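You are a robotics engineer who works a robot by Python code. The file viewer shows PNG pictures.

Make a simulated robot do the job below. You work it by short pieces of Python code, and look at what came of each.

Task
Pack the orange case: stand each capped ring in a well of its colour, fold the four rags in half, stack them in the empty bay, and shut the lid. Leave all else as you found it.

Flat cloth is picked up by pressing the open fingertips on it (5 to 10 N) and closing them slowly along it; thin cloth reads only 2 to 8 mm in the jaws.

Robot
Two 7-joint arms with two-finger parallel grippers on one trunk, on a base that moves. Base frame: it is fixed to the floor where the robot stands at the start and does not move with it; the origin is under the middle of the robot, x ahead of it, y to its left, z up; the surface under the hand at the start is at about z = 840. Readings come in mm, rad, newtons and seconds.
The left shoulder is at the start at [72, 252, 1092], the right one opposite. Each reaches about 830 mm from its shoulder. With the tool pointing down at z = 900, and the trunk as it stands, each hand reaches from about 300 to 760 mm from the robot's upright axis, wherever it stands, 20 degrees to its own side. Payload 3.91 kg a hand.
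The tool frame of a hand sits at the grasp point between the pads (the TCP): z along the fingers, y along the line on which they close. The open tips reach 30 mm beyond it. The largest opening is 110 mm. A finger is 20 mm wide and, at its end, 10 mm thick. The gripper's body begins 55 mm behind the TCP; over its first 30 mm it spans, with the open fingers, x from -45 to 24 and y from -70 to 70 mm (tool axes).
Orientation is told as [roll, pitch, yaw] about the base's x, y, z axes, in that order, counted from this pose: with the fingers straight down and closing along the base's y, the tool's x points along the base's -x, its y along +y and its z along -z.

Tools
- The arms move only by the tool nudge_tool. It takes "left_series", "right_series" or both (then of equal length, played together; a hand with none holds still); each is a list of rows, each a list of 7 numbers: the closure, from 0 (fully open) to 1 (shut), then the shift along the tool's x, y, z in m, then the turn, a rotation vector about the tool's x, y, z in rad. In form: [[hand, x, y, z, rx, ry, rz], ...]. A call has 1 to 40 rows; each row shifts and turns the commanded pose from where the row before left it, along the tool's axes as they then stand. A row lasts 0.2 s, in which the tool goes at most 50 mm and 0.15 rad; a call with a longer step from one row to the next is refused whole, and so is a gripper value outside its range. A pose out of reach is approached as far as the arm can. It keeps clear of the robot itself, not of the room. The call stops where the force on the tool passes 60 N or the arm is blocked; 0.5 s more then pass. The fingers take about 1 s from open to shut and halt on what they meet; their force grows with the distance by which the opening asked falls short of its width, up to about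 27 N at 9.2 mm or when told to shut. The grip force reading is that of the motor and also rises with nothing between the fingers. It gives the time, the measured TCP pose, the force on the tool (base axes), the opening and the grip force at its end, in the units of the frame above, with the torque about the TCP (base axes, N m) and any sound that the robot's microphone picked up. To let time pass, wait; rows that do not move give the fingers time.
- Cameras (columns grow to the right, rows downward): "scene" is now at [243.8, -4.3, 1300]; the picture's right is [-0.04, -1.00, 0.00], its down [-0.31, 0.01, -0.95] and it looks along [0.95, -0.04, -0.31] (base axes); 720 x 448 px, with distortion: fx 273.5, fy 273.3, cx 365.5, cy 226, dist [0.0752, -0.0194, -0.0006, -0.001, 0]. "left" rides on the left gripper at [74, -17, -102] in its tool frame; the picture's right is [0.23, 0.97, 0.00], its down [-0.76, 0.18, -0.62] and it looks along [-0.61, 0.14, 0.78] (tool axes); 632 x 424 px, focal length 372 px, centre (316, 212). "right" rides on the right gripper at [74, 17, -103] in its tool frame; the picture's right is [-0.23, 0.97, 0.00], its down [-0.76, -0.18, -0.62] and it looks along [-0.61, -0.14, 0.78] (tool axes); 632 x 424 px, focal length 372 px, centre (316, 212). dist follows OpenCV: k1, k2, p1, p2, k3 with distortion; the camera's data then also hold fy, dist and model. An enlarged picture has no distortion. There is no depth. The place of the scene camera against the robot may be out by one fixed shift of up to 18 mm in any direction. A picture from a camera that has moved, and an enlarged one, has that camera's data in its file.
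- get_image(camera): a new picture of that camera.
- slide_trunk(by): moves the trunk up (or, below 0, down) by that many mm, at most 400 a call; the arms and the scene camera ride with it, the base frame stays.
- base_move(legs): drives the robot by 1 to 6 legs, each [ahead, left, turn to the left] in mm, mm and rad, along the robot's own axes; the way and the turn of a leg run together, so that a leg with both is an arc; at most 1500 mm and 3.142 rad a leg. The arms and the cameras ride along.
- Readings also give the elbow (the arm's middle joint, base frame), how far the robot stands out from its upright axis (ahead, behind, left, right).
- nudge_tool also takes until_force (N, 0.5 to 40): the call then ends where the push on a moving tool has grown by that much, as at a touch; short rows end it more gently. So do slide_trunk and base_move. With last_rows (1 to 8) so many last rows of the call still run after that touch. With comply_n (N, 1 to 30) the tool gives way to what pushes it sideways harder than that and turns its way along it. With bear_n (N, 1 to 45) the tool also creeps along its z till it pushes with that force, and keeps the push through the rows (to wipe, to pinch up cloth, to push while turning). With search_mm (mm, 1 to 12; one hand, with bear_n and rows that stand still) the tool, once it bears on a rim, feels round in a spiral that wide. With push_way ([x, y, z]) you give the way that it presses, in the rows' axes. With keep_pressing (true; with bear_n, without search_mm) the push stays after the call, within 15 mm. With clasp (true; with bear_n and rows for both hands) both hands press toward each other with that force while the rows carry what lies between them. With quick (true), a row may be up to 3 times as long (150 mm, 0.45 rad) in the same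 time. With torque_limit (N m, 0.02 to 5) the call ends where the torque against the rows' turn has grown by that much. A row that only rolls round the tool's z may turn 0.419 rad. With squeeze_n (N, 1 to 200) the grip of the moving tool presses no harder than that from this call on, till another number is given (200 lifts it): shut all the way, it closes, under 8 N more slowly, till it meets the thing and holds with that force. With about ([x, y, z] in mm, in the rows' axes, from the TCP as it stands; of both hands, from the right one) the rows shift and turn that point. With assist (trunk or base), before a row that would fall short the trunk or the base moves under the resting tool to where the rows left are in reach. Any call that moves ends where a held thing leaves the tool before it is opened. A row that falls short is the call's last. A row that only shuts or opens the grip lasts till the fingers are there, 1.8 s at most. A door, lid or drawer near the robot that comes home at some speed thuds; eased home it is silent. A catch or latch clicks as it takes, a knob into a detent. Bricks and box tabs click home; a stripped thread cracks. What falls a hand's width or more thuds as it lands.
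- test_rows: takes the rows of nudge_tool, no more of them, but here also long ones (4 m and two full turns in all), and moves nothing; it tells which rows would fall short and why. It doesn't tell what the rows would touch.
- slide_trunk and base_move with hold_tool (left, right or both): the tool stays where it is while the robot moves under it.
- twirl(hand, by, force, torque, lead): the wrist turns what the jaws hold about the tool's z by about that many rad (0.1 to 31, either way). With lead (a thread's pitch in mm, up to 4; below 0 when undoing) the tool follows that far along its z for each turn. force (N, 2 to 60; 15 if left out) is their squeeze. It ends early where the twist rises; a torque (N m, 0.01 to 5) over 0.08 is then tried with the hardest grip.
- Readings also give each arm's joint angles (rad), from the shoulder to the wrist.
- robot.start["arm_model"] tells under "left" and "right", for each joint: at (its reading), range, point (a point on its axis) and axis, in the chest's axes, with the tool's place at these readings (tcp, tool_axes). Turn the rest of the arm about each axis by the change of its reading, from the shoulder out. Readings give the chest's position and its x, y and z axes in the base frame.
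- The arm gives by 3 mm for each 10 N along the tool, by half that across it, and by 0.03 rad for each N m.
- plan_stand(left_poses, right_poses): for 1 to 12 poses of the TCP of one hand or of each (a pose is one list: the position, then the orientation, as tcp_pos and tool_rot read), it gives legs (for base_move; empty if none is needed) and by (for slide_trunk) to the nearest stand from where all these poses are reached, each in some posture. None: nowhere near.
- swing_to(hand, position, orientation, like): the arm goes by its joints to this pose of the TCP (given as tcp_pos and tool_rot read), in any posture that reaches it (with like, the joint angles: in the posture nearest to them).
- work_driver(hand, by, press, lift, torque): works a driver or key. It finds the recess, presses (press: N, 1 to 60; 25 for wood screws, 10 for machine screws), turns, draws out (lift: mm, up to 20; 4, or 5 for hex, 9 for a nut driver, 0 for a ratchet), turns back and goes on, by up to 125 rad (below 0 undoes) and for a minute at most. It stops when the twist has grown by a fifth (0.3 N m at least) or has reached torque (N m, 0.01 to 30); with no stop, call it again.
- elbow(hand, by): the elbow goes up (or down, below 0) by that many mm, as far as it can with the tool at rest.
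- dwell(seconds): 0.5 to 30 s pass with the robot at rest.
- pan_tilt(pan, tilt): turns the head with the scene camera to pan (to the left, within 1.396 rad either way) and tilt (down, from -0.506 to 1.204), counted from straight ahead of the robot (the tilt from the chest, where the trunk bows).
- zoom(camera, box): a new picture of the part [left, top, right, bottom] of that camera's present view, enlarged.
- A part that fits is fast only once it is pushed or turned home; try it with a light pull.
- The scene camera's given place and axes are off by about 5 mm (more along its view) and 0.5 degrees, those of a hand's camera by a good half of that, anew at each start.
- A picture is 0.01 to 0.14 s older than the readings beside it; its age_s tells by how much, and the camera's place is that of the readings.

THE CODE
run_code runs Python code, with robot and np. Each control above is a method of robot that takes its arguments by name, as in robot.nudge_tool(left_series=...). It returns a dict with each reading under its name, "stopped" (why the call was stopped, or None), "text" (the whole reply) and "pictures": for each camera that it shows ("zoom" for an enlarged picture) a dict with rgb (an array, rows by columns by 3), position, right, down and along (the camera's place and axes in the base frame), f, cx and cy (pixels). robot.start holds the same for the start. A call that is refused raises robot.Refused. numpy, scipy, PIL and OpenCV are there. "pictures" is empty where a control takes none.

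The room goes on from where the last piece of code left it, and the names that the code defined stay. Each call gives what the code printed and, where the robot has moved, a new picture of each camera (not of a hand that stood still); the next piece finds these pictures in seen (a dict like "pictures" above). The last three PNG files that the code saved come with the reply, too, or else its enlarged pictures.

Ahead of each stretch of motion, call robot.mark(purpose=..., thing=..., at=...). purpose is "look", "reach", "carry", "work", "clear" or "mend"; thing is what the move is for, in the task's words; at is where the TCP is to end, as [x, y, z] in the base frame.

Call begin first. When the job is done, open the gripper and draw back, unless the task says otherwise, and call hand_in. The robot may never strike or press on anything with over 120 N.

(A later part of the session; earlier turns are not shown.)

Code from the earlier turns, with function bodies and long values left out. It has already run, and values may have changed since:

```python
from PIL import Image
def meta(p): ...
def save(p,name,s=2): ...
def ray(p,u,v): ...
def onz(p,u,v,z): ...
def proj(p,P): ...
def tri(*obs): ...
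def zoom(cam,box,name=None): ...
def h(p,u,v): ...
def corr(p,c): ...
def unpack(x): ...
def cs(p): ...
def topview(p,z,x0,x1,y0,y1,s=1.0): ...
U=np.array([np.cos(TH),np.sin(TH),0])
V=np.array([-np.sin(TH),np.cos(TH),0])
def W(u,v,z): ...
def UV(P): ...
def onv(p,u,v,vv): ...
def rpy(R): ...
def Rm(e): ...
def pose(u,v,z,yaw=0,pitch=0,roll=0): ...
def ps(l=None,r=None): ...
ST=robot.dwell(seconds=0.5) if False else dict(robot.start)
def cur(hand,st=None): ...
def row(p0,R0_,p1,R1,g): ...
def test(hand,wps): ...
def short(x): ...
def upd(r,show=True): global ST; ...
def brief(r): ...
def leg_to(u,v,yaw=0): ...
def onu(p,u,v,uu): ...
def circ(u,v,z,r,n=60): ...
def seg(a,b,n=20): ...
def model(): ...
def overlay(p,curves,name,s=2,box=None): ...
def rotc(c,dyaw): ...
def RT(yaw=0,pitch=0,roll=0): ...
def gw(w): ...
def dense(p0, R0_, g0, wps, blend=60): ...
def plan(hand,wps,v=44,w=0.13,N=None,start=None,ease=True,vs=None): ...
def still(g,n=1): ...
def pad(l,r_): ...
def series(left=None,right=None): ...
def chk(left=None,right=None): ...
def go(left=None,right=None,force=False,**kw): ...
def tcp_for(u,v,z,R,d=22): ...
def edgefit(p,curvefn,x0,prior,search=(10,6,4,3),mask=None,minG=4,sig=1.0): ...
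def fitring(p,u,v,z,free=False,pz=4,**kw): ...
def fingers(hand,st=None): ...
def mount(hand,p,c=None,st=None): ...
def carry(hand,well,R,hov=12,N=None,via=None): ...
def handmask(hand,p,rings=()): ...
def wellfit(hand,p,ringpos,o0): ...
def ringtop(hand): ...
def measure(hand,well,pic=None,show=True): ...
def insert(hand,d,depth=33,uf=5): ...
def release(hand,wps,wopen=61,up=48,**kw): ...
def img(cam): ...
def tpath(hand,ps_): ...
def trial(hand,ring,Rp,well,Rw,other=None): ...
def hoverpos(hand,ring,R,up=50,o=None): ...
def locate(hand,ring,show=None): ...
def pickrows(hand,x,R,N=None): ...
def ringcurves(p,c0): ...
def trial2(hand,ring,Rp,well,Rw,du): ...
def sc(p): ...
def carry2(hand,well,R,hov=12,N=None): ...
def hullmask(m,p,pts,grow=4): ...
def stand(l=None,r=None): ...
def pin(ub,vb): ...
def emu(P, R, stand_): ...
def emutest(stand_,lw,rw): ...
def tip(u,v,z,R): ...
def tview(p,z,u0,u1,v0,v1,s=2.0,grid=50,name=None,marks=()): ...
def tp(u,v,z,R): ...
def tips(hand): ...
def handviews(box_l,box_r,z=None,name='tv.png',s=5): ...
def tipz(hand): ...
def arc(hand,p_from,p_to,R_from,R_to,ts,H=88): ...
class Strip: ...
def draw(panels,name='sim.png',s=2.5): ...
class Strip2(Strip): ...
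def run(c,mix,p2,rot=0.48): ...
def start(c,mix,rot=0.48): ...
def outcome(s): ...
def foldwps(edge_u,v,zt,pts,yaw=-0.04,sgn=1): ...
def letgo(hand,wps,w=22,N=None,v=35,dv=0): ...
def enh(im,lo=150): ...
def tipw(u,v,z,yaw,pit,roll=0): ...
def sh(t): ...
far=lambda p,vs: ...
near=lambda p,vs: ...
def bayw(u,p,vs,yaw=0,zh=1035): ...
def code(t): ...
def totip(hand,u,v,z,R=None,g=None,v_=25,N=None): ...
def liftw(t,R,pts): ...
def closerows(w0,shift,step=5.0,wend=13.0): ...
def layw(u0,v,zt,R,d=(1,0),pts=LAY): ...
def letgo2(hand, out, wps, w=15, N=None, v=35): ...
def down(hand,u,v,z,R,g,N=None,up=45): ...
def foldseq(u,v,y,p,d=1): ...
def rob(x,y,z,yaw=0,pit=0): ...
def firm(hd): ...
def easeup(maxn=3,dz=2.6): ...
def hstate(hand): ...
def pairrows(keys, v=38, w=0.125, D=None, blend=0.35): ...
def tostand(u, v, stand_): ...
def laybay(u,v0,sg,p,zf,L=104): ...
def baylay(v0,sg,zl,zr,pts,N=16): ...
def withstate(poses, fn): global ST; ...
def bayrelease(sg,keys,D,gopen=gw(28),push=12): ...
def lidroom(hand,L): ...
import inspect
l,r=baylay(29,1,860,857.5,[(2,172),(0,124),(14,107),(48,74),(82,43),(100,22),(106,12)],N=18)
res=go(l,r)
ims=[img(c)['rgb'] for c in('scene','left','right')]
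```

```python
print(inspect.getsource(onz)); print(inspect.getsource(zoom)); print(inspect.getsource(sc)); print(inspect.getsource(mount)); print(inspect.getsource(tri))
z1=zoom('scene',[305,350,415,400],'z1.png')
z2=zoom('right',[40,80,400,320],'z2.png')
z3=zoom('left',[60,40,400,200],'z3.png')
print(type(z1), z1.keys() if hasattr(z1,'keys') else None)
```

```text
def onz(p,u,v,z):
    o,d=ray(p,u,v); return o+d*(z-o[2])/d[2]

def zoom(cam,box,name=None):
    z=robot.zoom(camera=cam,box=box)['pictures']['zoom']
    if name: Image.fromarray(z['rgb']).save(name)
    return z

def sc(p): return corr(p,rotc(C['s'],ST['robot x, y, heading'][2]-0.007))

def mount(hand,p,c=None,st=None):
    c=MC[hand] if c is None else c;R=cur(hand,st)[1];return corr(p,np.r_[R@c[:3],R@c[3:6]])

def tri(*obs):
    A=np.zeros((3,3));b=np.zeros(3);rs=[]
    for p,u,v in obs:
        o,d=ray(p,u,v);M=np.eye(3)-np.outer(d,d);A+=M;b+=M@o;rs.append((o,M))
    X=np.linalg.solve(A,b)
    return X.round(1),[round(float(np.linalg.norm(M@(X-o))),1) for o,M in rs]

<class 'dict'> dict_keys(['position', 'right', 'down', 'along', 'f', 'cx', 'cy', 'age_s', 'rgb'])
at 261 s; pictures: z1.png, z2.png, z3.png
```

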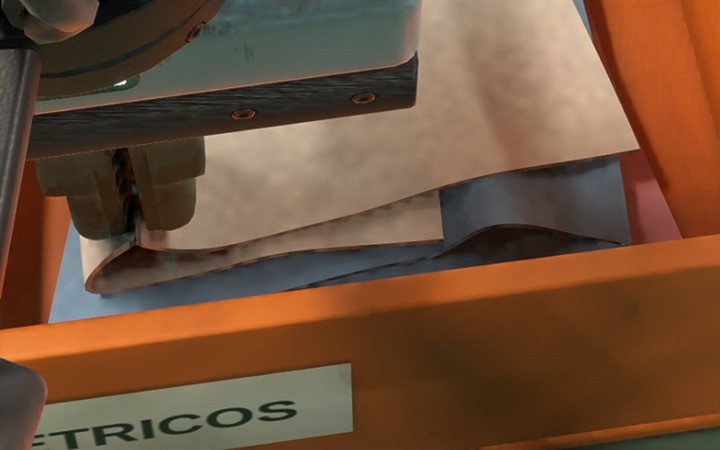

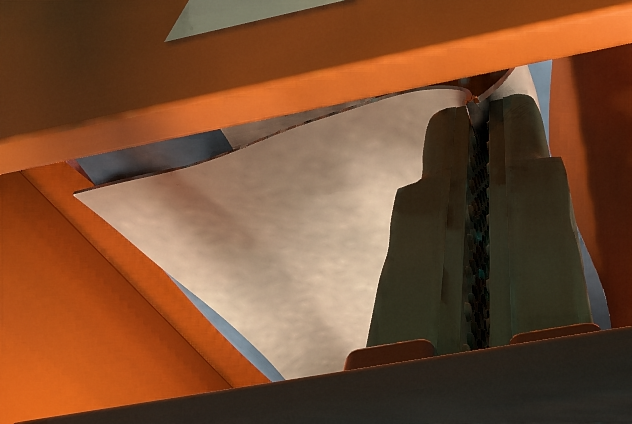

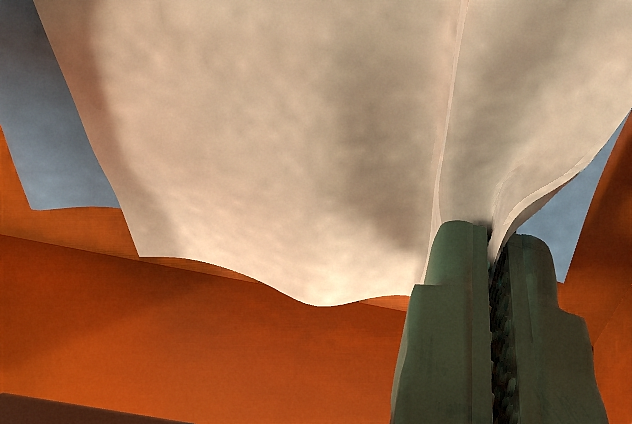

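```python
a=sc(z1);b=mount('right',z2);c=mount('left',z3)
X,e=tri((a,638,150),(b,74,194));print('upper near corner',UV(X).round(1),e)
for nm,px in(('lower corner',(442,241)),('bulge',(85,287)),('pinch',(136,243)),('blue R',(630,244)),('blue L',(50,320)),('finger L',(75,235)),('finger R',(195,222))):
    print(nm,[UV(onz(a,*px,z)).round(1).tolist() for z in(853,858,863,869)])
for nm,px in(('lower edge',(221,130)),('lower edge2',(234,148)),('div foot',(552,100)),('div foot',(552,150))):
    print(nm,[UV(onz(b,*px,z)).round(1).tolist() for z in(845,853,858,863)])
for nm,px in(('far upper corner',(139,257)),('far mid',(320,305)),('blue far R',(32,209)),('blue far L',(565,283)),('bulge',(632,110)),('bulge',(585,170))):
    print(nm,[UV(onz(c,*px,z)).round(1).tolist() for z in(853,858,863,868)])
pl=mount('left',img('left'));pr=mount('right',img('right'))
for nm,p_,px in(('L div top in',pl,(392,252)),('L div top in',pl,(570,20)),('L div top out',pl,(617,5)),('R div top in',pr,(410,105)),('R div top in',pr,(415,258)),('R div top out',pr,(447,97))):
    print(nm,UV(onz(p_,*px,886)).round(1))
```

```text
upper near corner [ 49.3  24.9 861.2] [0.6, 0.6]
lower corner [[38.5, 70.2, 853.0], [36.2, 70.6, 858.0], [33.9, 71.1, 863.0], [31.1, 71.6, 869.0]]
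bulge [[38.9, 147.1, 853.0], [36.5, 146.6, 858.0], [34.2, 146.1, 863.0], [31.4, 145.5, 869.0]]
pinch [[46.6, 136.2, 853.0], [44.2, 135.8, 858.0], [41.8, 135.5, 863.0], [38.9, 135.0, 869.0]]
blue R [[32.7, 29.7, 853.0], [30.5, 30.7, 858.0], [28.2, 31.6, 863.0], [25.5, 32.7, 869.0]]
blue L [[33.1, 154.4, 853.0], [30.9, 153.8, 858.0], [28.6, 153.2, 863.0], [25.9, 152.5, 869.0]]
finger L [[50.0, 149.4, 853.0], [47.6, 148.8, 858.0], [45.1, 148.3, 863.0], [42.2, 147.7, 869.0]]
finger R [[49.5, 123.3, 853.0], [47.0, 123.1, 858.0], [44.6, 122.9, 863.0], [41.6, 122.6, 869.0]]
lower edge [[50.7, 61.7, 845.0], [45.5, 66.7, 853.0], [42.3, 69.9, 858.0], [39.1, 73.1, 863.0]]
lower edge2 [[57.2, 62.0, 845.0], [51.7, 67.0, 853.0], [48.2, 70.2, 858.0], [44.8, 73.3, 863.0]]
div foot [[62.6, 149.9, 845.0], [56.8, 150.0, 853.0], [53.2, 150.1, 858.0], [49.5, 150.1, 863.0]]
div foot [[79.4, 147.4, 845.0], [72.7, 147.6, 853.0], [68.4, 147.8, 858.0], [64.2, 147.9, 863.0]]
far upper corner [[302.8, 48.0, 853.0], [296.6, 50.7, 858.0], [290.5, 53.4, 863.0], [284.4, 56.1, 868.0]]
far mid [[308.1, 96.4, 853.0], [301.7, 97.2, 858.0], [295.4, 97.9, 863.0], [289.1, 98.7, 868.0]]
blue far R [[292.4, 24.0, 853.0], [286.7, 27.7, 858.0], [281.0, 31.4, 863.0], [275.3, 35.0, 868.0]]
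blue far L [[279.0, 159.4, 853.0], [273.9, 157.7, 858.0], [268.7, 155.9, 863.0], [263.5, 154.2, 868.0]]
bulge [[227.0, 155.8, 853.0], [223.9, 154.2, 858.0], [220.8, 152.6, 863.0], [217.7, 151.0, 868.0]]
bulge [[243.4, 151.9, 853.0], [239.6, 150.5, 858.0], [235.9, 149.0, 863.0], [232.1, 147.6, 868.0]]
L div top in [307.1 183.9 886. ]
L div top in [184.6 179.  886. ]
L div top out [179.1 186.3 886. ]
R div top in [ 25.5 168.7 886. ]
R div top in [107.1 167.6 886. ]
R div top out [ 25.4 179.8 886. ]
at 261 s; pictures: none, as the robot has not moved
```

```python
out={}
for hd,du,dv,dz in(('left',0,6,1),('right',0.8,21,6)):
    s=hstate(hd);R=cur(hd)[1]
    out[hd]=plan(hd,[(tp(s[0]+du,s[1]+dv,s[2]+dz,R),R,None)],v=7,N=5)
robot.mark(purpose='work',thing='white rag',at=[float(x) for x in W(48,155,905)])
res=go(out['left'],out['right'])
z1=zoom('scene',[295,345,415,405],'z1.png')
z3=zoom('left',[60,40,400,200],'z3.png')
```

```text
-- t: 262.3 | left joints allow a turn about the tool's z of: [1.047, -5.411] | right joints allow a turn about the tool's z of: [4.538, -1.396]
  left uvz [250.1 140.  902. ] rpy [ 0.    -0.309  0.001] F [-0.5, 0.3, 0.6] w 2.8 gf 27.3 q [ 2.12  0.32 -1.65  1.4  -1.82  1.4  -1.92]
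  right uvz [ 48.4 154.9 905.4] rpy [-0.006 -0.148  0.   ] F [0.7, -0.4, 0.1] w 2.8 gf 26.8 q [ 2.25  0.04 -1.72  1.74 -1.59  1.41 -1.54]
  base [-379.5  130.6] -0.112 chest [271.4, 121.6, 1105.0]
at 262 s; pictures: scene, right, left, z1.png, z3.png
```

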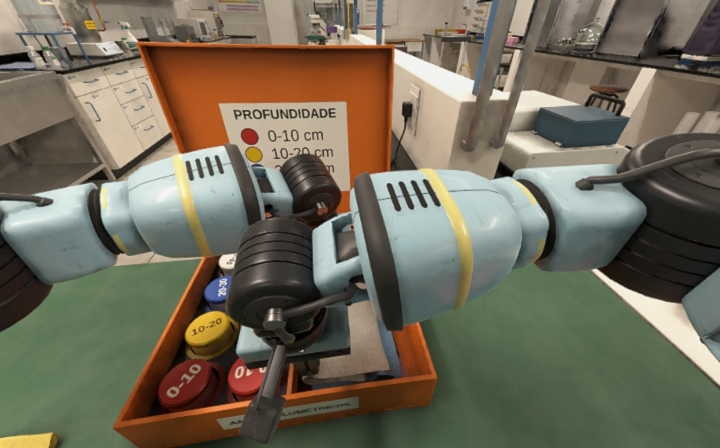

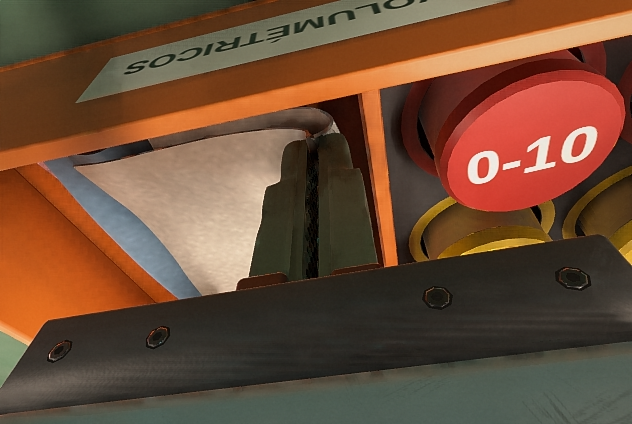

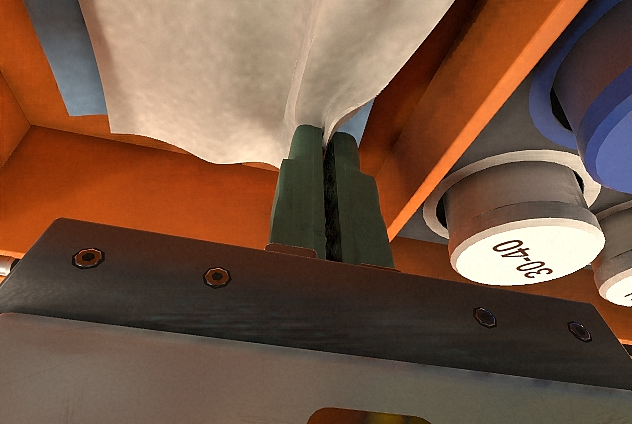

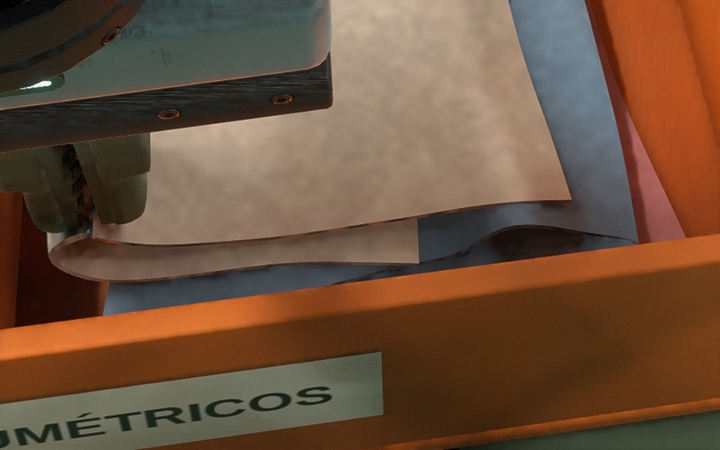

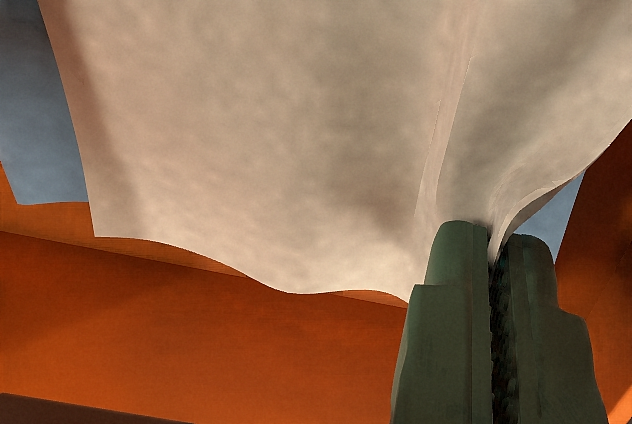

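```python
print((RT(0,-0.15,0.4)[:,2]@V).round(2))
US={'left':258.0,'right':50.0};ZS={'left':860.0,'right':857.5};PIT={'left':-0.30,'right':-0.15}
def lift_back():
    out={}
    for hd,xs in(('left',(128,96,58,19)),('right',(140,102,60,19))):
        R=RT(0,PIT[hd])
        out[hd]=plan(hd,[(tp(US[hd],x,ZS[hd]+hh,R),R,None,12) for x,hh in zip(xs,(48,88,120,134))],vs=[20,22,22,14],N=13)
    return out
o=lift_back();print(len(o['left']),len(o['right']))
sgn=-np.sign(RT(0,-0.15,0.4)[:,2]@V)
def taut(v0,sg,zs,rolls,pts,starts=None,N=16):
    out={}
    for hd in('left','right'):
        w=[]
        for x,hh,f in pts:
            R=RT(0,PIT[hd],sgn*sg*rolls[hd]*f);w.append((tp(US[hd],v0+sg*x,zs[hd]+hh,R),R,None,12))
        out[hd]=plan(hd,w,v=17,N=N,start=None if starts is None else starts[hd])
    return out
st={hd:(tp(US[hd],19,ZS[hd]+134,RT(0,PIT[hd])),RT(0,PIT[hd]),1.0) for hd in('left','right')}
PT=[(12,112,0.05),(59,84,0.35),(94,55,0.65),(111,35,0.85),(119,21,1.0)]
for rl in(0.45,0.35):
    o2=taut(18,1,ZS,{'left':rl*0.7,'right':rl},PT,st)
    print(rl,len(o2['left']),len(o2['right']),chk(o['left']+o2['left'],o['right']+o2['right']))
```

```text
0.39
13 13
0.45 16 16 every row is in reach
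0.35 16 16 every row is in reach
at 262 s; pictures: scene
```

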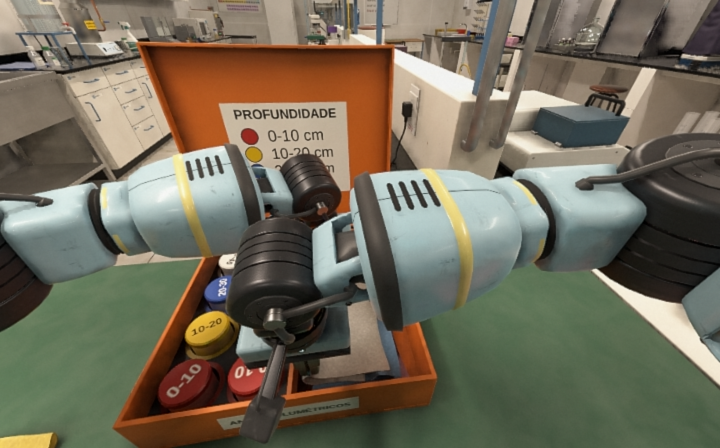

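```python
robot.mark(purpose='mend',thing='white rag',at=[float(x) for x in W(46,19,1021)])
res=go(o['left'],o['right'])
z1=zoom('scene',[340,250,460,400],'z1.png')
```

```text
-- t: 265.3 | left joints allow a turn about the tool's z of: [0.873, -5.061] | right joints allow a turn about the tool's z of: [4.887, -1.222]
  left uvz [ 249.9   19.3 1021.7] rpy [ 0.002 -0.297 -0.001] F [-0.7, 0.2, -0.1] w 2.8 gf 26.8 q [ 2.29 -0.09 -1.54  0.89 -1.69  1.57 -2.05]
  right uvz [  45.5   18.7 1020.6] rpy [ 0.005 -0.15  -0.001] F [0.9, -0.3, 0.1] w 2.8 gf 27.1 q [ 2.42  0.46 -1.57  1.98 -1.39  1.55 -1.73]
  base [-379.5  130.6] -0.112 chest [271.4, 121.4, 1105.1]
at 265 s; pictures: scene, right, left, z1.png
```

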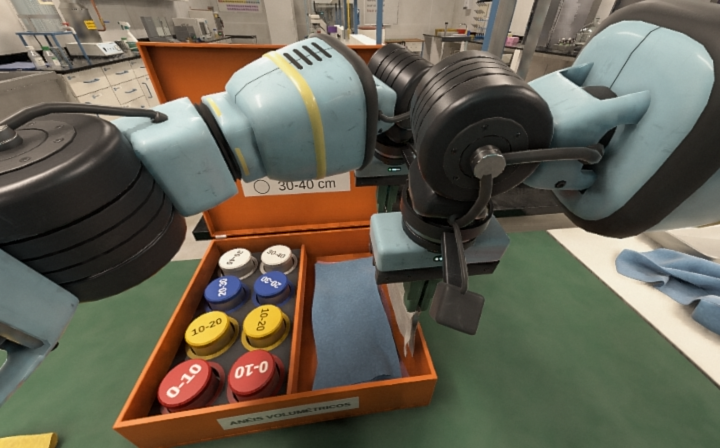

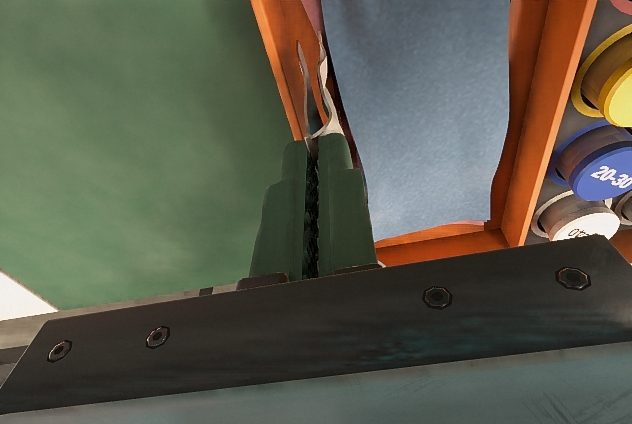

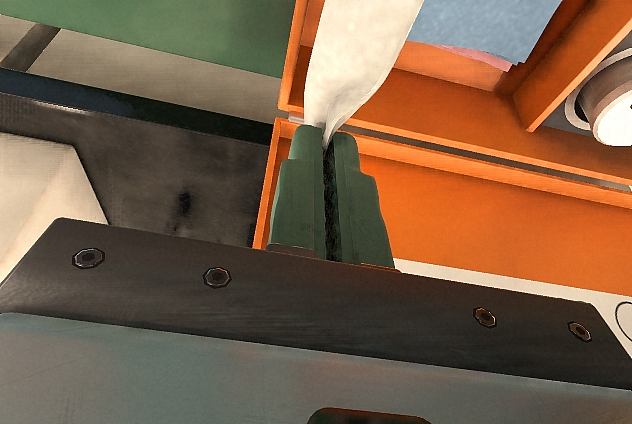

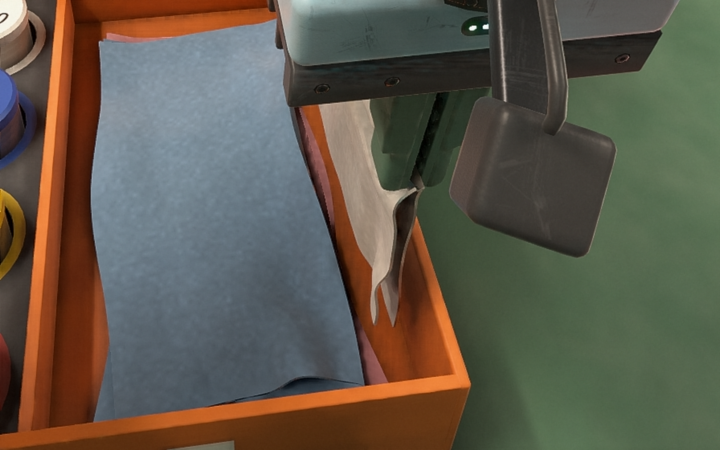

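```python
PT=[(15,114,0.05),(62,85,0.35),(97,55,0.65),(114,35,0.85),(122,21,1.0)]
o2=taut(18,1,ZS,{'left':0.32,'right':0.45},PT,N=16)
print(len(o2['left']),len(o2['right']))
robot.mark(purpose='carry',thing='white rag',at=[float(x) for x in W(46,153,905)])
res=go(o2['left'],o2['right'])
z1=zoom('scene',[295,335,415,405],'z1.png')
z3=zoom('left',[0,0,460,260],'z3.png')
```

```text
16 16
-- t: 269.8 | left joints allow a turn about the tool's z of: [0.873, -5.411] | right joints allow a turn about the tool's z of: [1.745, -1.396]
  left uvz [249.1 149.  908.5] rpy [-0.323 -0.298  0.001] F [-0.5, 0.4, 0.3] w 2.5 gf 26.8 q [ 2.02  0.51 -1.51  1.52 -1.76  1.18 -2.04]
  right uvz [ 45.6 152.8 904.7] rpy [-0.451 -0.146 -0.003] F [0.7, -0.1, 0.0] w 2.8 gf 26.8 q [ 2.25 -0.22 -1.78  1.49 -1.54  1.8  -1.55]
  base [-379.5  130.6] -0.112 chest [271.4, 121.5, 1105.1]
at 270 s; pictures: scene, right, left, z1.png, z3.png
```

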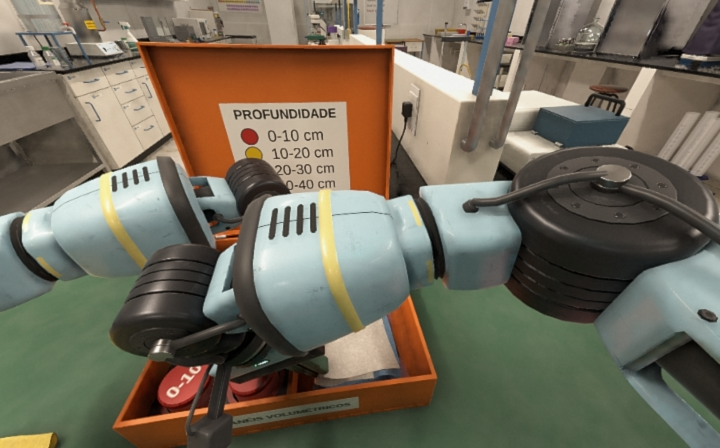

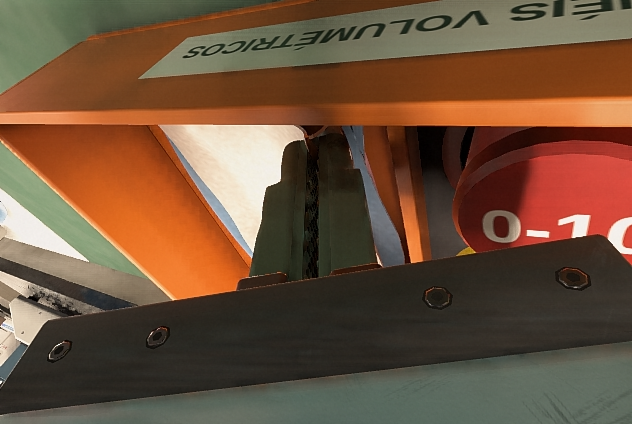

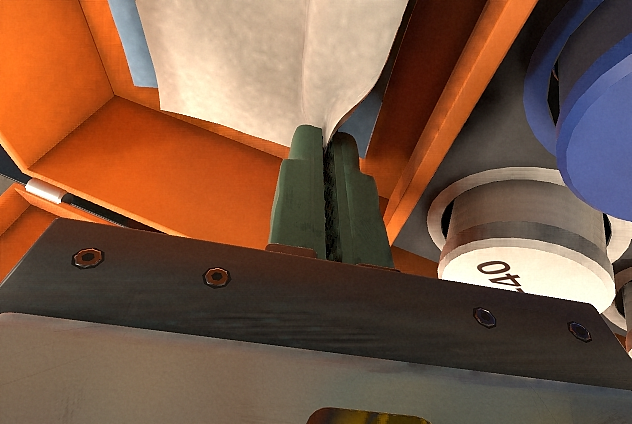

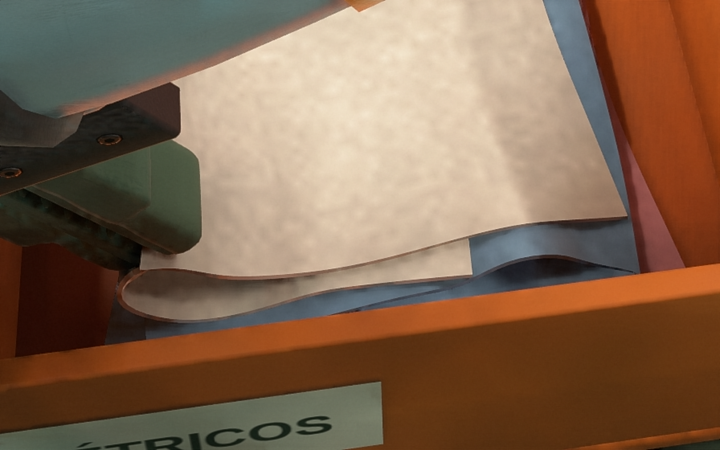

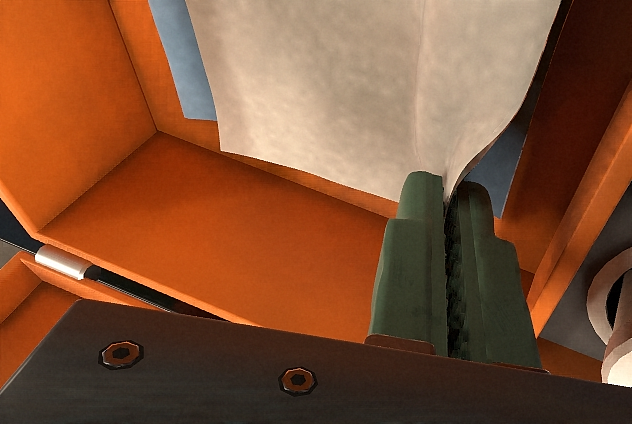

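```python
a=sc(z1);c=mount('left',z3)
def onu(p,px,py,u):
    o,d=ray(p,px,py);t=(u-UV(o)[0])/(d@U);return UV(o+t*d)
low=[(140,269),(125,276),(119,292),(130,311),(160,321),(200,322),(260,313),(330,293),(400,280),(471,275)]
up=[(140,269),(190,272),(250,278),(310,273),(380,256),(460,239),(540,222),(628,217)]
for u0 in(33,36):
    Pl=np.array([onu(a,*p,u0) for p in low]);print('low',u0,Pl[:,1:].round(0).tolist(),np.linalg.norm(np.diff(Pl,axis=0),axis=1).sum().round(1))
Pu=np.array([onu(a,*p,u) for p,u in zip(up,np.linspace(35,42,len(up)))]);print('up',Pu[:,1:].round(0).tolist(),np.linalg.norm(np.diff(Pu,axis=0),axis=1).sum().round(1))
for nm,px in(('upper corner',(628,217)),('lower corner',(471,275)),('blue R',(638,273)),('blue L',(106,340))):
    print(nm,[UV(onz(a,*px,z)).round(1).tolist() for z in(853,858,863)])
for nm,px in(('far upper corner',(220,152)),('blue far R',(184,119)),('blue far L',(500,218)),('bulge',(530,85)),('bulge',(560,0))):
    print(nm,[UV(onz(c,*px,z)).round(1).tolist() for z in(853,858,863,868)])
print(hstate('left'),hstate('right'))
```

```text
low 33 [[144.0, 885.0], [147.0, 883.0], [149.0, 876.0], [148.0, 867.0], [142.0, 860.0], [133.0, 857.0], [119.0, 858.0], [102.0, 863.0], [86.0, 864.0], [70.0, 862.0]] 103.2
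low 36 [[144.0, 879.0], [148.0, 877.0], [150.0, 870.0], [148.0, 860.0], [142.0, 854.0], [133.0, 850.0], [119.0, 851.0], [102.0, 856.0], [86.0, 858.0], [69.0, 856.0]] 104.8
up [[144.0, 881.0], [133.0, 875.0], [120.0, 866.0], [107.0, 863.0], [90.0, 864.0], [71.0, 865.0], [52.0, 866.0], [30.0, 861.0]] 119.4
upper corner [[45.9, 28.8, 853.0], [43.5, 29.8, 858.0], [41.1, 30.7, 863.0]]
lower corner [[37.2, 68.9, 853.0], [34.9, 69.3, 858.0], [32.6, 69.8, 863.0]]
blue R [[32.6, 29.5, 853.0], [30.4, 30.4, 858.0], [28.1, 31.3, 863.0]]
blue L [[33.6, 154.4, 853.0], [31.4, 153.9, 858.0], [29.1, 153.3, 863.0]]
far upper corner [[304.1, 34.0, 853.0], [298.4, 38.8, 858.0], [292.6, 43.7, 863.0], [286.9, 48.5, 868.0]]
blue far R [[293.1, 19.7, 853.0], [287.8, 25.1, 858.0], [282.4, 30.5, 863.0], [277.1, 35.9, 868.0]]
blue far L [[282.1, 155.5, 853.0], [277.2, 155.8, 858.0], [272.3, 156.2, 863.0], [267.3, 156.5, 868.0]]
bulge [[229.7, 151.4, 853.0], [226.7, 151.9, 858.0], [223.8, 152.3, 863.0], [220.8, 152.8, 868.0]]
bulge [[206.4, 152.1, 853.0], [204.3, 152.6, 858.0], [202.1, 153.0, 863.0], [200.0, 153.5, 868.0]]
[257.4    139.5    881.3      0.0015  -0.298   -0.323 ] [ 49.5    139.7    878.      -0.0025  -0.146   -0.451 ]
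at 270 s; pictures: none, as the robot has not moved
```

```python
out={}
for hd,du,dv,dz in(('left',0,-1,9),('right',0.6,-3,26)):
    s=hstate(hd);R=cur(hd)[1]
    out[hd]=plan(hd,[(tp(s[0]+du,s[1]+dv,s[2]+dz,R),R,None)],v=9,N=4)
robot.mark(purpose='work',thing='white rag',at=[float(x) for x in W(46,150,931)])
res=go(out['left'],out['right'])
z1=zoom('scene',[295,335,415,405],'z1.png')
z3=zoom('left',[0,0,460,260],'z3.png')
```

```text
-- t: 271.0 | left joints allow a turn about the tool's z of: [0.873, -5.585] | right joints allow a turn about the tool's z of: [0.175, -1.396]
  left uvz [249.2 147.9 917.1] rpy [-0.323 -0.298  0.001] F [-0.6, 0.1, 0.1] w 2.5 gf 26.6 q [ 2.03  0.5  -1.5   1.52 -1.75  1.19 -2.04]
  right uvz [ 46.4 150.  931.1] rpy [-0.448 -0.146 -0.003] F [1.2, -0.1, -0.4] w 2.8 gf 27.3 q [ 2.3  -0.2  -1.76  1.5  -1.49  1.8  -1.57]
  base [-379.5  130.6] -0.112 chest [270.9, 121.7, 1107.8]
at 271 s; pictures: scene, right, left, z1.png, z3.png
```

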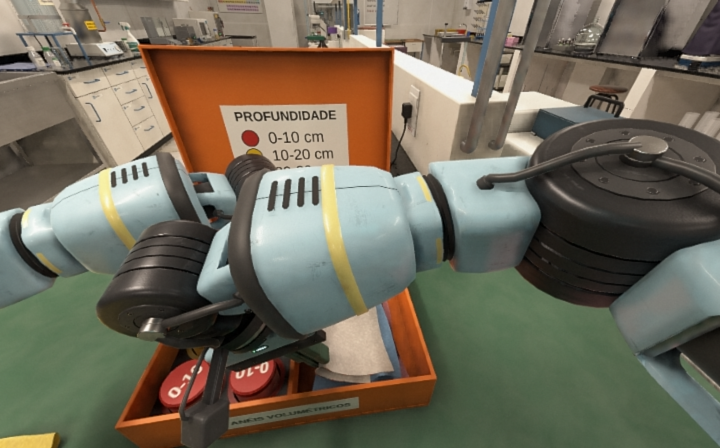

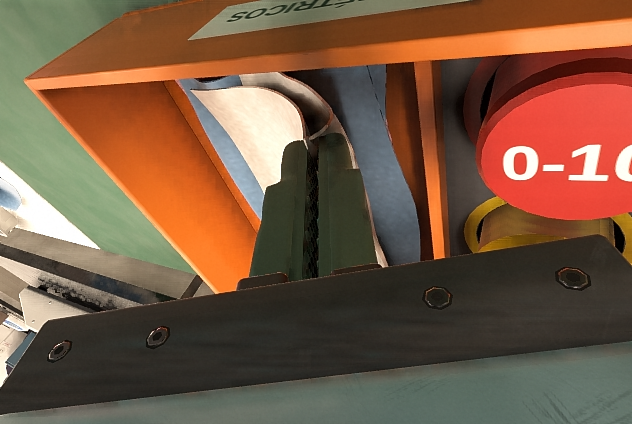

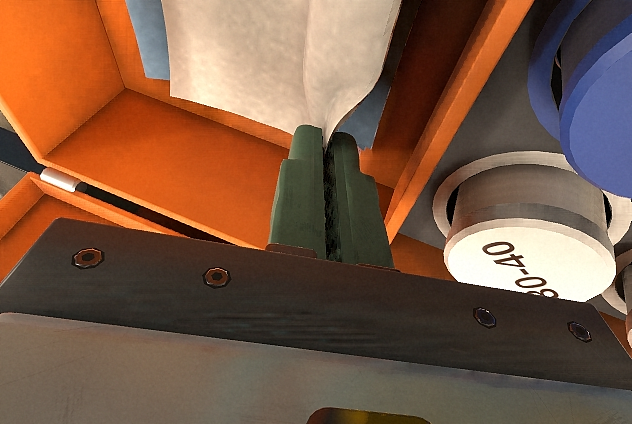

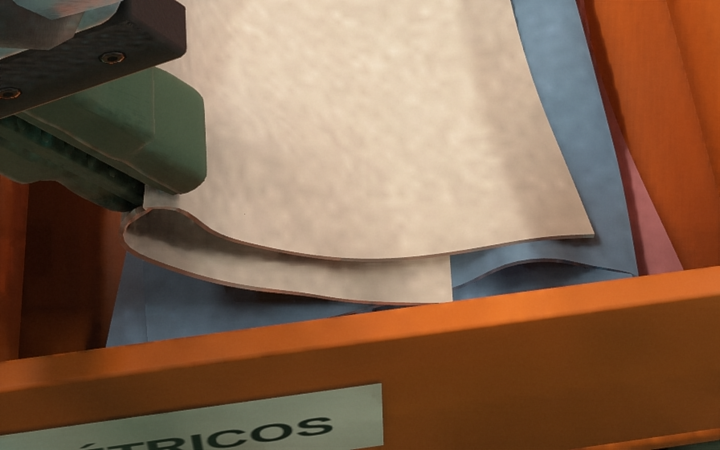

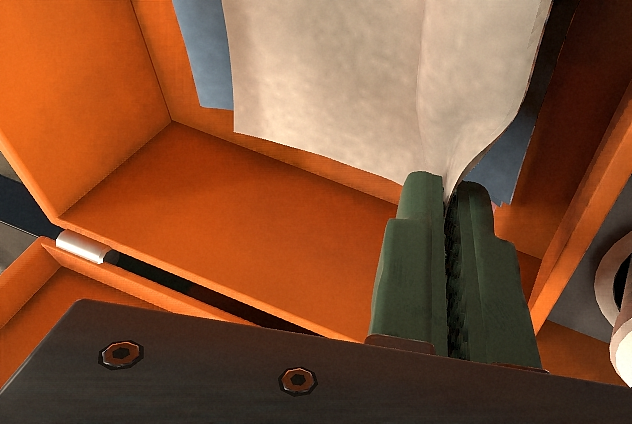

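```python
g=gw(14)
rows=[[g,0,0,0,0,0,0],[g,0,0,-0.004,0,0,0],[g,0,0,-0.004,0,0,0]]
robot.mark(purpose='clear',thing='white rag',at=[float(x) for x in cur('right')[0]-8*cur('right')[1][:,2]])
res=go([list(x) for x in rows],[list(x) for x in rows])
z1=zoom('scene',[295,335,415,405],'z1.png')
z3=zoom('left',[0,0,460,260],'z3.png')
z2=zoom('right',[150,40,470,260],'z2.png')
```

```text
-- t: 272.2 | left joints allow a turn about the tool's z of: [0.873, -5.585] | right joints allow a turn about the tool's z of: [0.175, -1.396]
  left uvz [247.7 150.1 924.6] rpy [-0.323 -0.298  0.001] F [0.0, -0.2, -0.1] w 13.5 gf 0.1 q [ 2.04  0.51 -1.5   1.53 -1.74  1.2  -2.04]
  right uvz [ 45.6 153.6 938.1] rpy [-0.448 -0.148 -0.003] F [0.1, 0.1, 0.2] w 13.8 gf 0.1 q [ 2.29 -0.21 -1.73  1.49 -1.5   1.84 -1.57]
  base [-379.5  130.6] -0.112 chest [270.9, 121.9, 1106.8]
at 272 s; pictures: scene, right, left, z1.png, z3.png, z2.png
```

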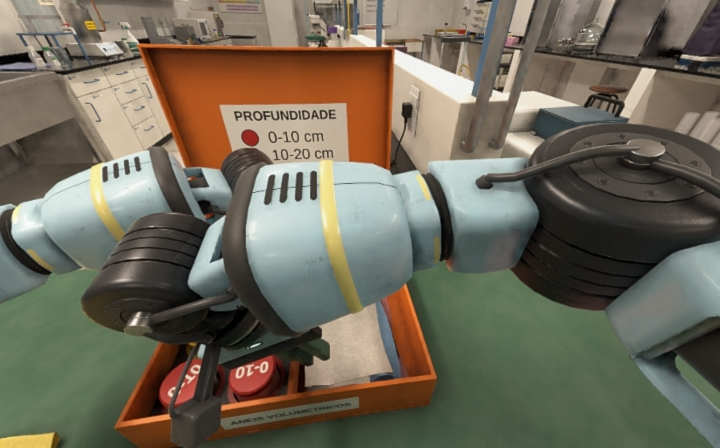

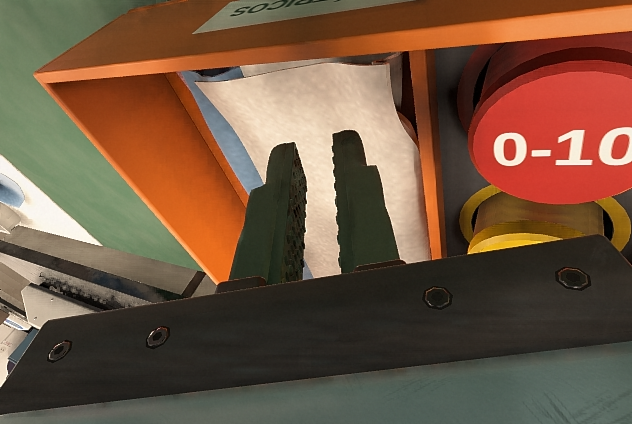

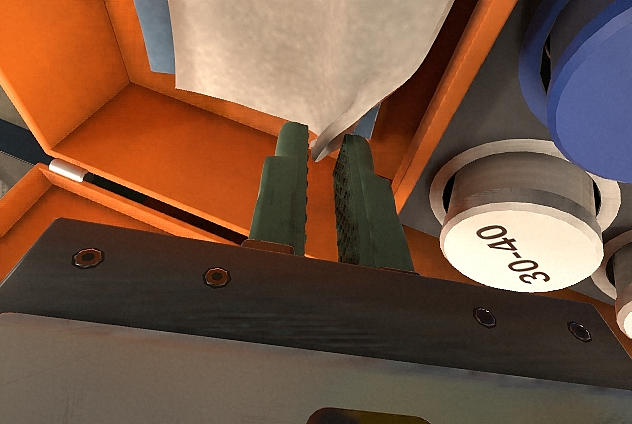

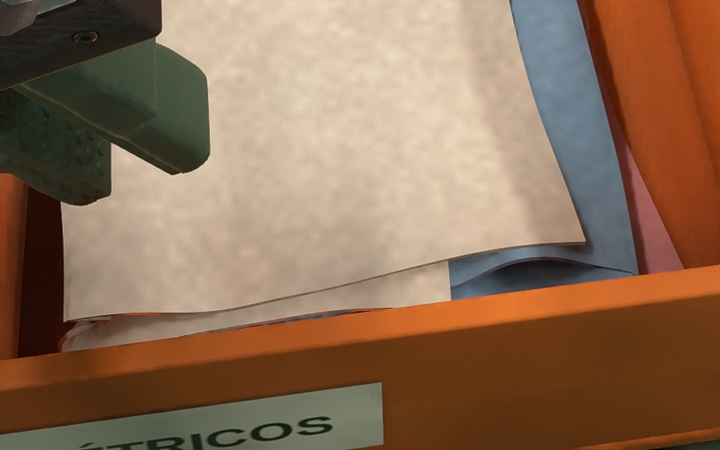

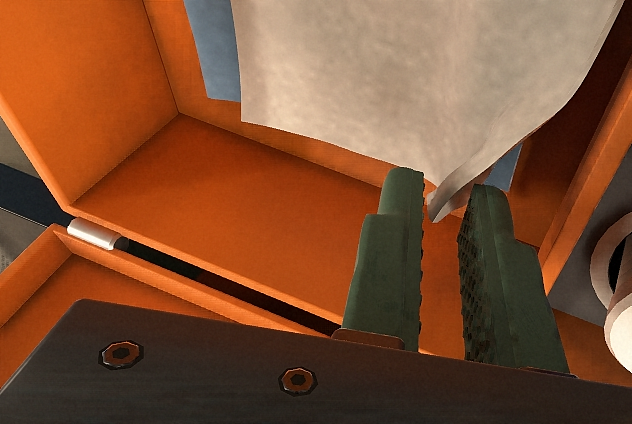

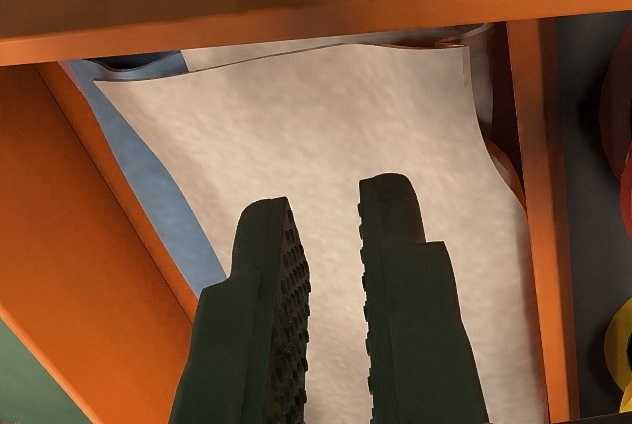

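```python
c=mount('left',z3)
for nm,px in(('ridge far end',(436,221)),('ridge',(441,187)),('bulge',(520,135)),('bulge',(575,95)),('bulge',(620,5)),('upper corner',(242,121))):
    print(nm,[UV(onz(c,*px,z)).round(0).tolist() for z in(860,870,880,890)])
z4=zoom('left',[250,70,430,190],'z4.png')
print(hstate('left'),hstate('right'))
```

```text
ridge far end [[304.0, 132.0, 860.0], [293.0, 134.0, 870.0], [282.0, 136.0, 880.0], [272.0, 139.0, 890.0]]
ridge [[285.0, 131.0, 860.0], [276.0, 133.0, 870.0], [266.0, 136.0, 880.0], [257.0, 138.0, 890.0]]
bulge [[251.0, 154.0, 860.0], [244.0, 155.0, 870.0], [237.0, 156.0, 880.0], [230.0, 156.0, 890.0]]
bulge [[232.0, 166.0, 860.0], [226.0, 166.0, 870.0], [220.0, 166.0, 880.0], [214.0, 166.0, 890.0]]
bulge [[206.0, 168.0, 860.0], [202.0, 168.0, 870.0], [198.0, 167.0, 880.0], [194.0, 167.0, 890.0]]
upper corner [[290.0, 43.0, 860.0], [280.0, 51.0, 870.0], [270.0, 60.0, 880.0], [260.0, 68.0, 890.0]]
[256.1    140.5    897.4      0.0015  -0.298   -0.323 ] [ 49.5    140.6    911.4     -0.0025  -0.148   -0.448 ]
at 272 s; pictures: z4.png
```

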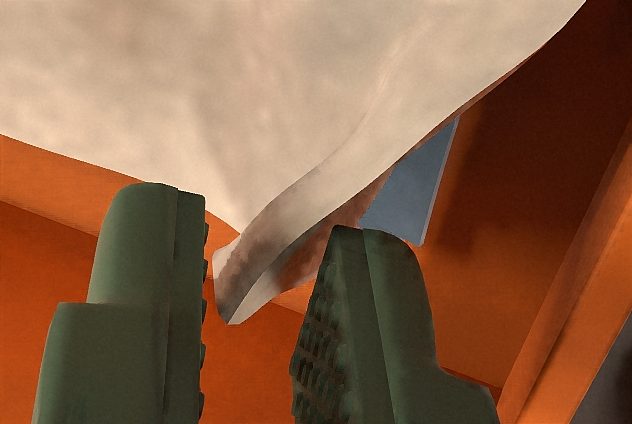

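```python
RL=lambda r_:RT(0,-0.3,r_)
wl=[(tp(262,119,896,RL(-0.15)),RL(-0.15),1.0,8),(tp(268,115,869,RL(0)),RL(0),1.0,5),(tp(268,149,868,RL(0)),RL(0),1.0,4),(tp(264,152,915,RL(0)),RL(0),1.0)]
l=plan('left',wl,vs=[14,13,9,18])
Rr=RT(0,-0.15,0)
r=plan('right',[(tp(49,146,925,Rr),Rr,None)],N=len(l))
print(len(l),len(r))
robot.mark(purpose='work',thing='white rag',at=[float(x) for x in tp(264,152,915,RL(0))])
res=go(l,r,until_force=None) if False else go(l,r)
z3=zoom('left',[0,0,460,260],'z3.png')
```

```text
12 12
-- t: 275.1 | left joints allow a turn about the tool's z of: [1.047, -5.236] | right joints allow a turn about the tool's z of: [4.538, -1.396]
  left uvz [255.1 152.5 944.2] rpy [-0.002 -0.299 -0.006] F [0.2, 0.2, 0.0] w 2.0 gf 27.1 q [ 2.17  0.35 -1.59  1.39 -1.78  1.47 -1.98]
  right uvz [ 44.1 146.3 954.5] rpy [-0.003 -0.15   0.001] F [0.0, 0.2, 0.1] w 13.8 gf 0.0 q [ 2.26  0.08 -1.59  1.78 -1.56  1.53 -1.56]
  base [-379.5  130.6] -0.112 chest [271.3, 121.6, 1104.9]
at 275 s; pictures: scene, right, left, z3.png
```

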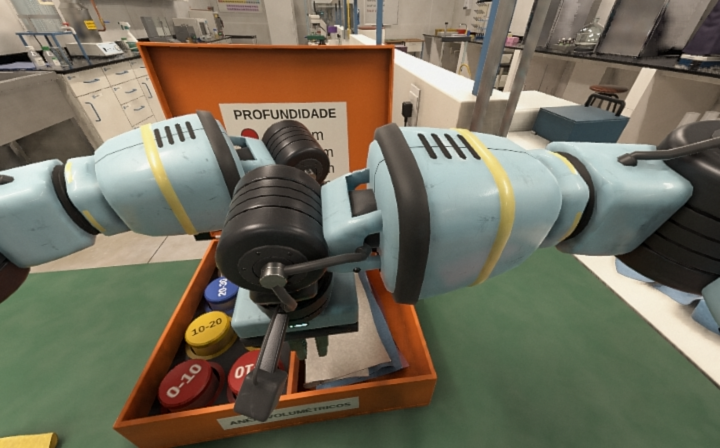

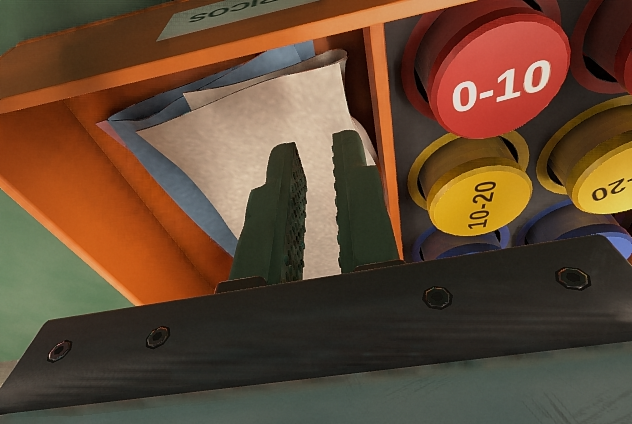

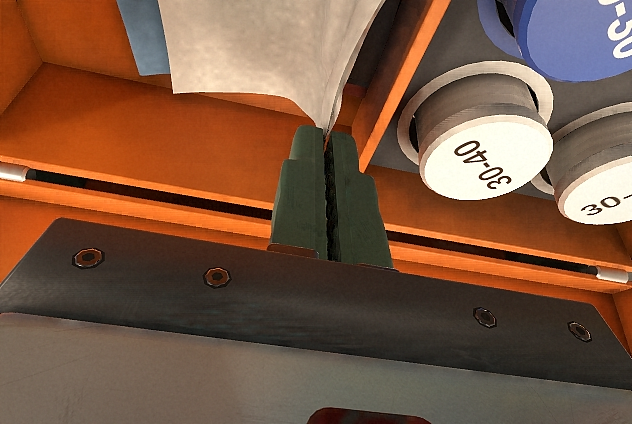

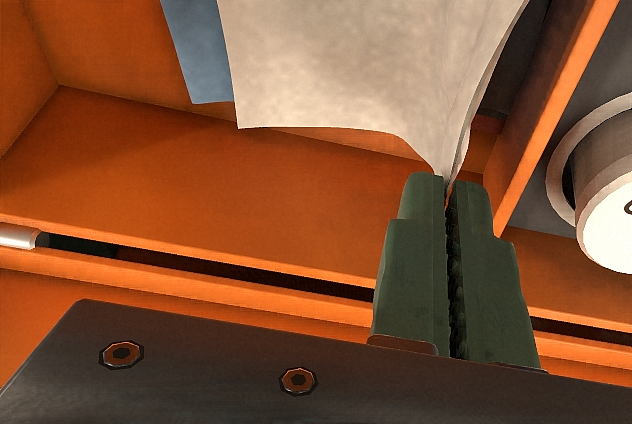

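```python
c=mount('left',z3)
for nm,px in(('upper corner',(237,128)),('edge',(385,130)),('blue far R',(192,103)),('bulge',(470,125)),('bulge',(525,5))):
    print(nm,[UV(onz(c,*px,z)).round(0).tolist() for z in(855,860,870,880,890)])
z2=zoom('right',[80,20,420,240],'z2.png');b=mount('right',z2)
z1=zoom('scene',[295,325,415,405],'z1.png');a=sc(z1)
print(hstate('left'),hstate('right'))
```

```text
upper corner [[306.0, 72.0, 855.0], [301.0, 74.0, 860.0], [292.0, 78.0, 870.0], [283.0, 82.0, 880.0], [274.0, 85.0, 890.0]]
edge [[290.0, 132.0, 855.0], [286.0, 132.0, 860.0], [278.0, 132.0, 870.0], [270.0, 132.0, 880.0], [262.0, 132.0, 890.0]]
blue far R [[298.0, 56.0, 855.0], [294.0, 58.0, 860.0], [285.0, 63.0, 870.0], [277.0, 68.0, 880.0], [268.0, 72.0, 890.0]]
bulge [[279.0, 164.0, 855.0], [275.0, 163.0, 860.0], [268.0, 161.0, 870.0], [260.0, 159.0, 880.0], [253.0, 158.0, 890.0]]
bulge [[231.0, 168.0, 855.0], [229.0, 167.0, 860.0], [224.0, 165.0, 870.0], [220.0, 163.0, 880.0], [215.0, 161.0, 890.0]]
[264.     152.4    915.5     -0.0055  -0.299   -0.002 ] [ 48.6    146.2    924.8      0.0015  -0.15    -0.003 ]
at 275 s; pictures: z2.png, z1.png
```

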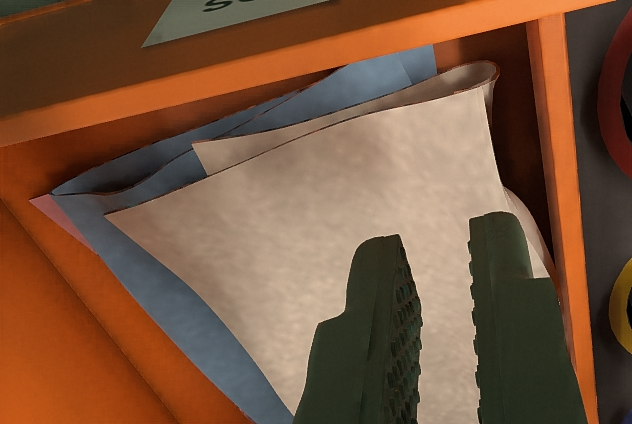

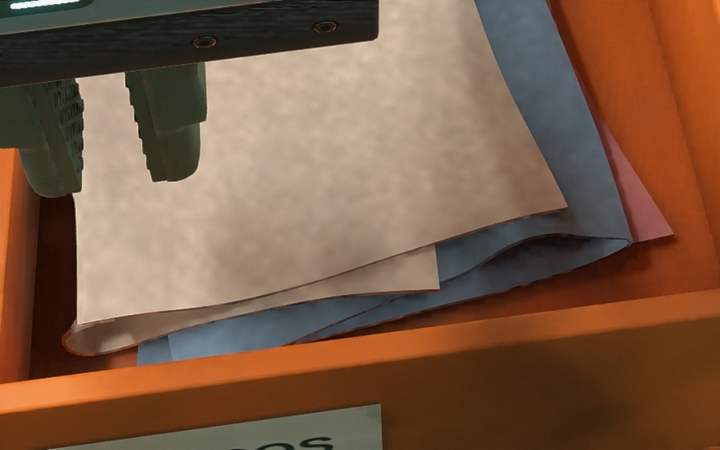

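```python
z4=zoom('left',[290,0,470,150],'z4.png')
pl=mount('left',img('left'));pr=mount('right',img('right'));ps=sc(img('scene'))
Image.fromarray(np.hstack([tview(p_,856,0,320,-10,200,2.6,grid=25) for p_ in(pl,pr,ps)])).save('tv.png')
```

```text
at 275 s; pictures: z4.png, tv.png
```

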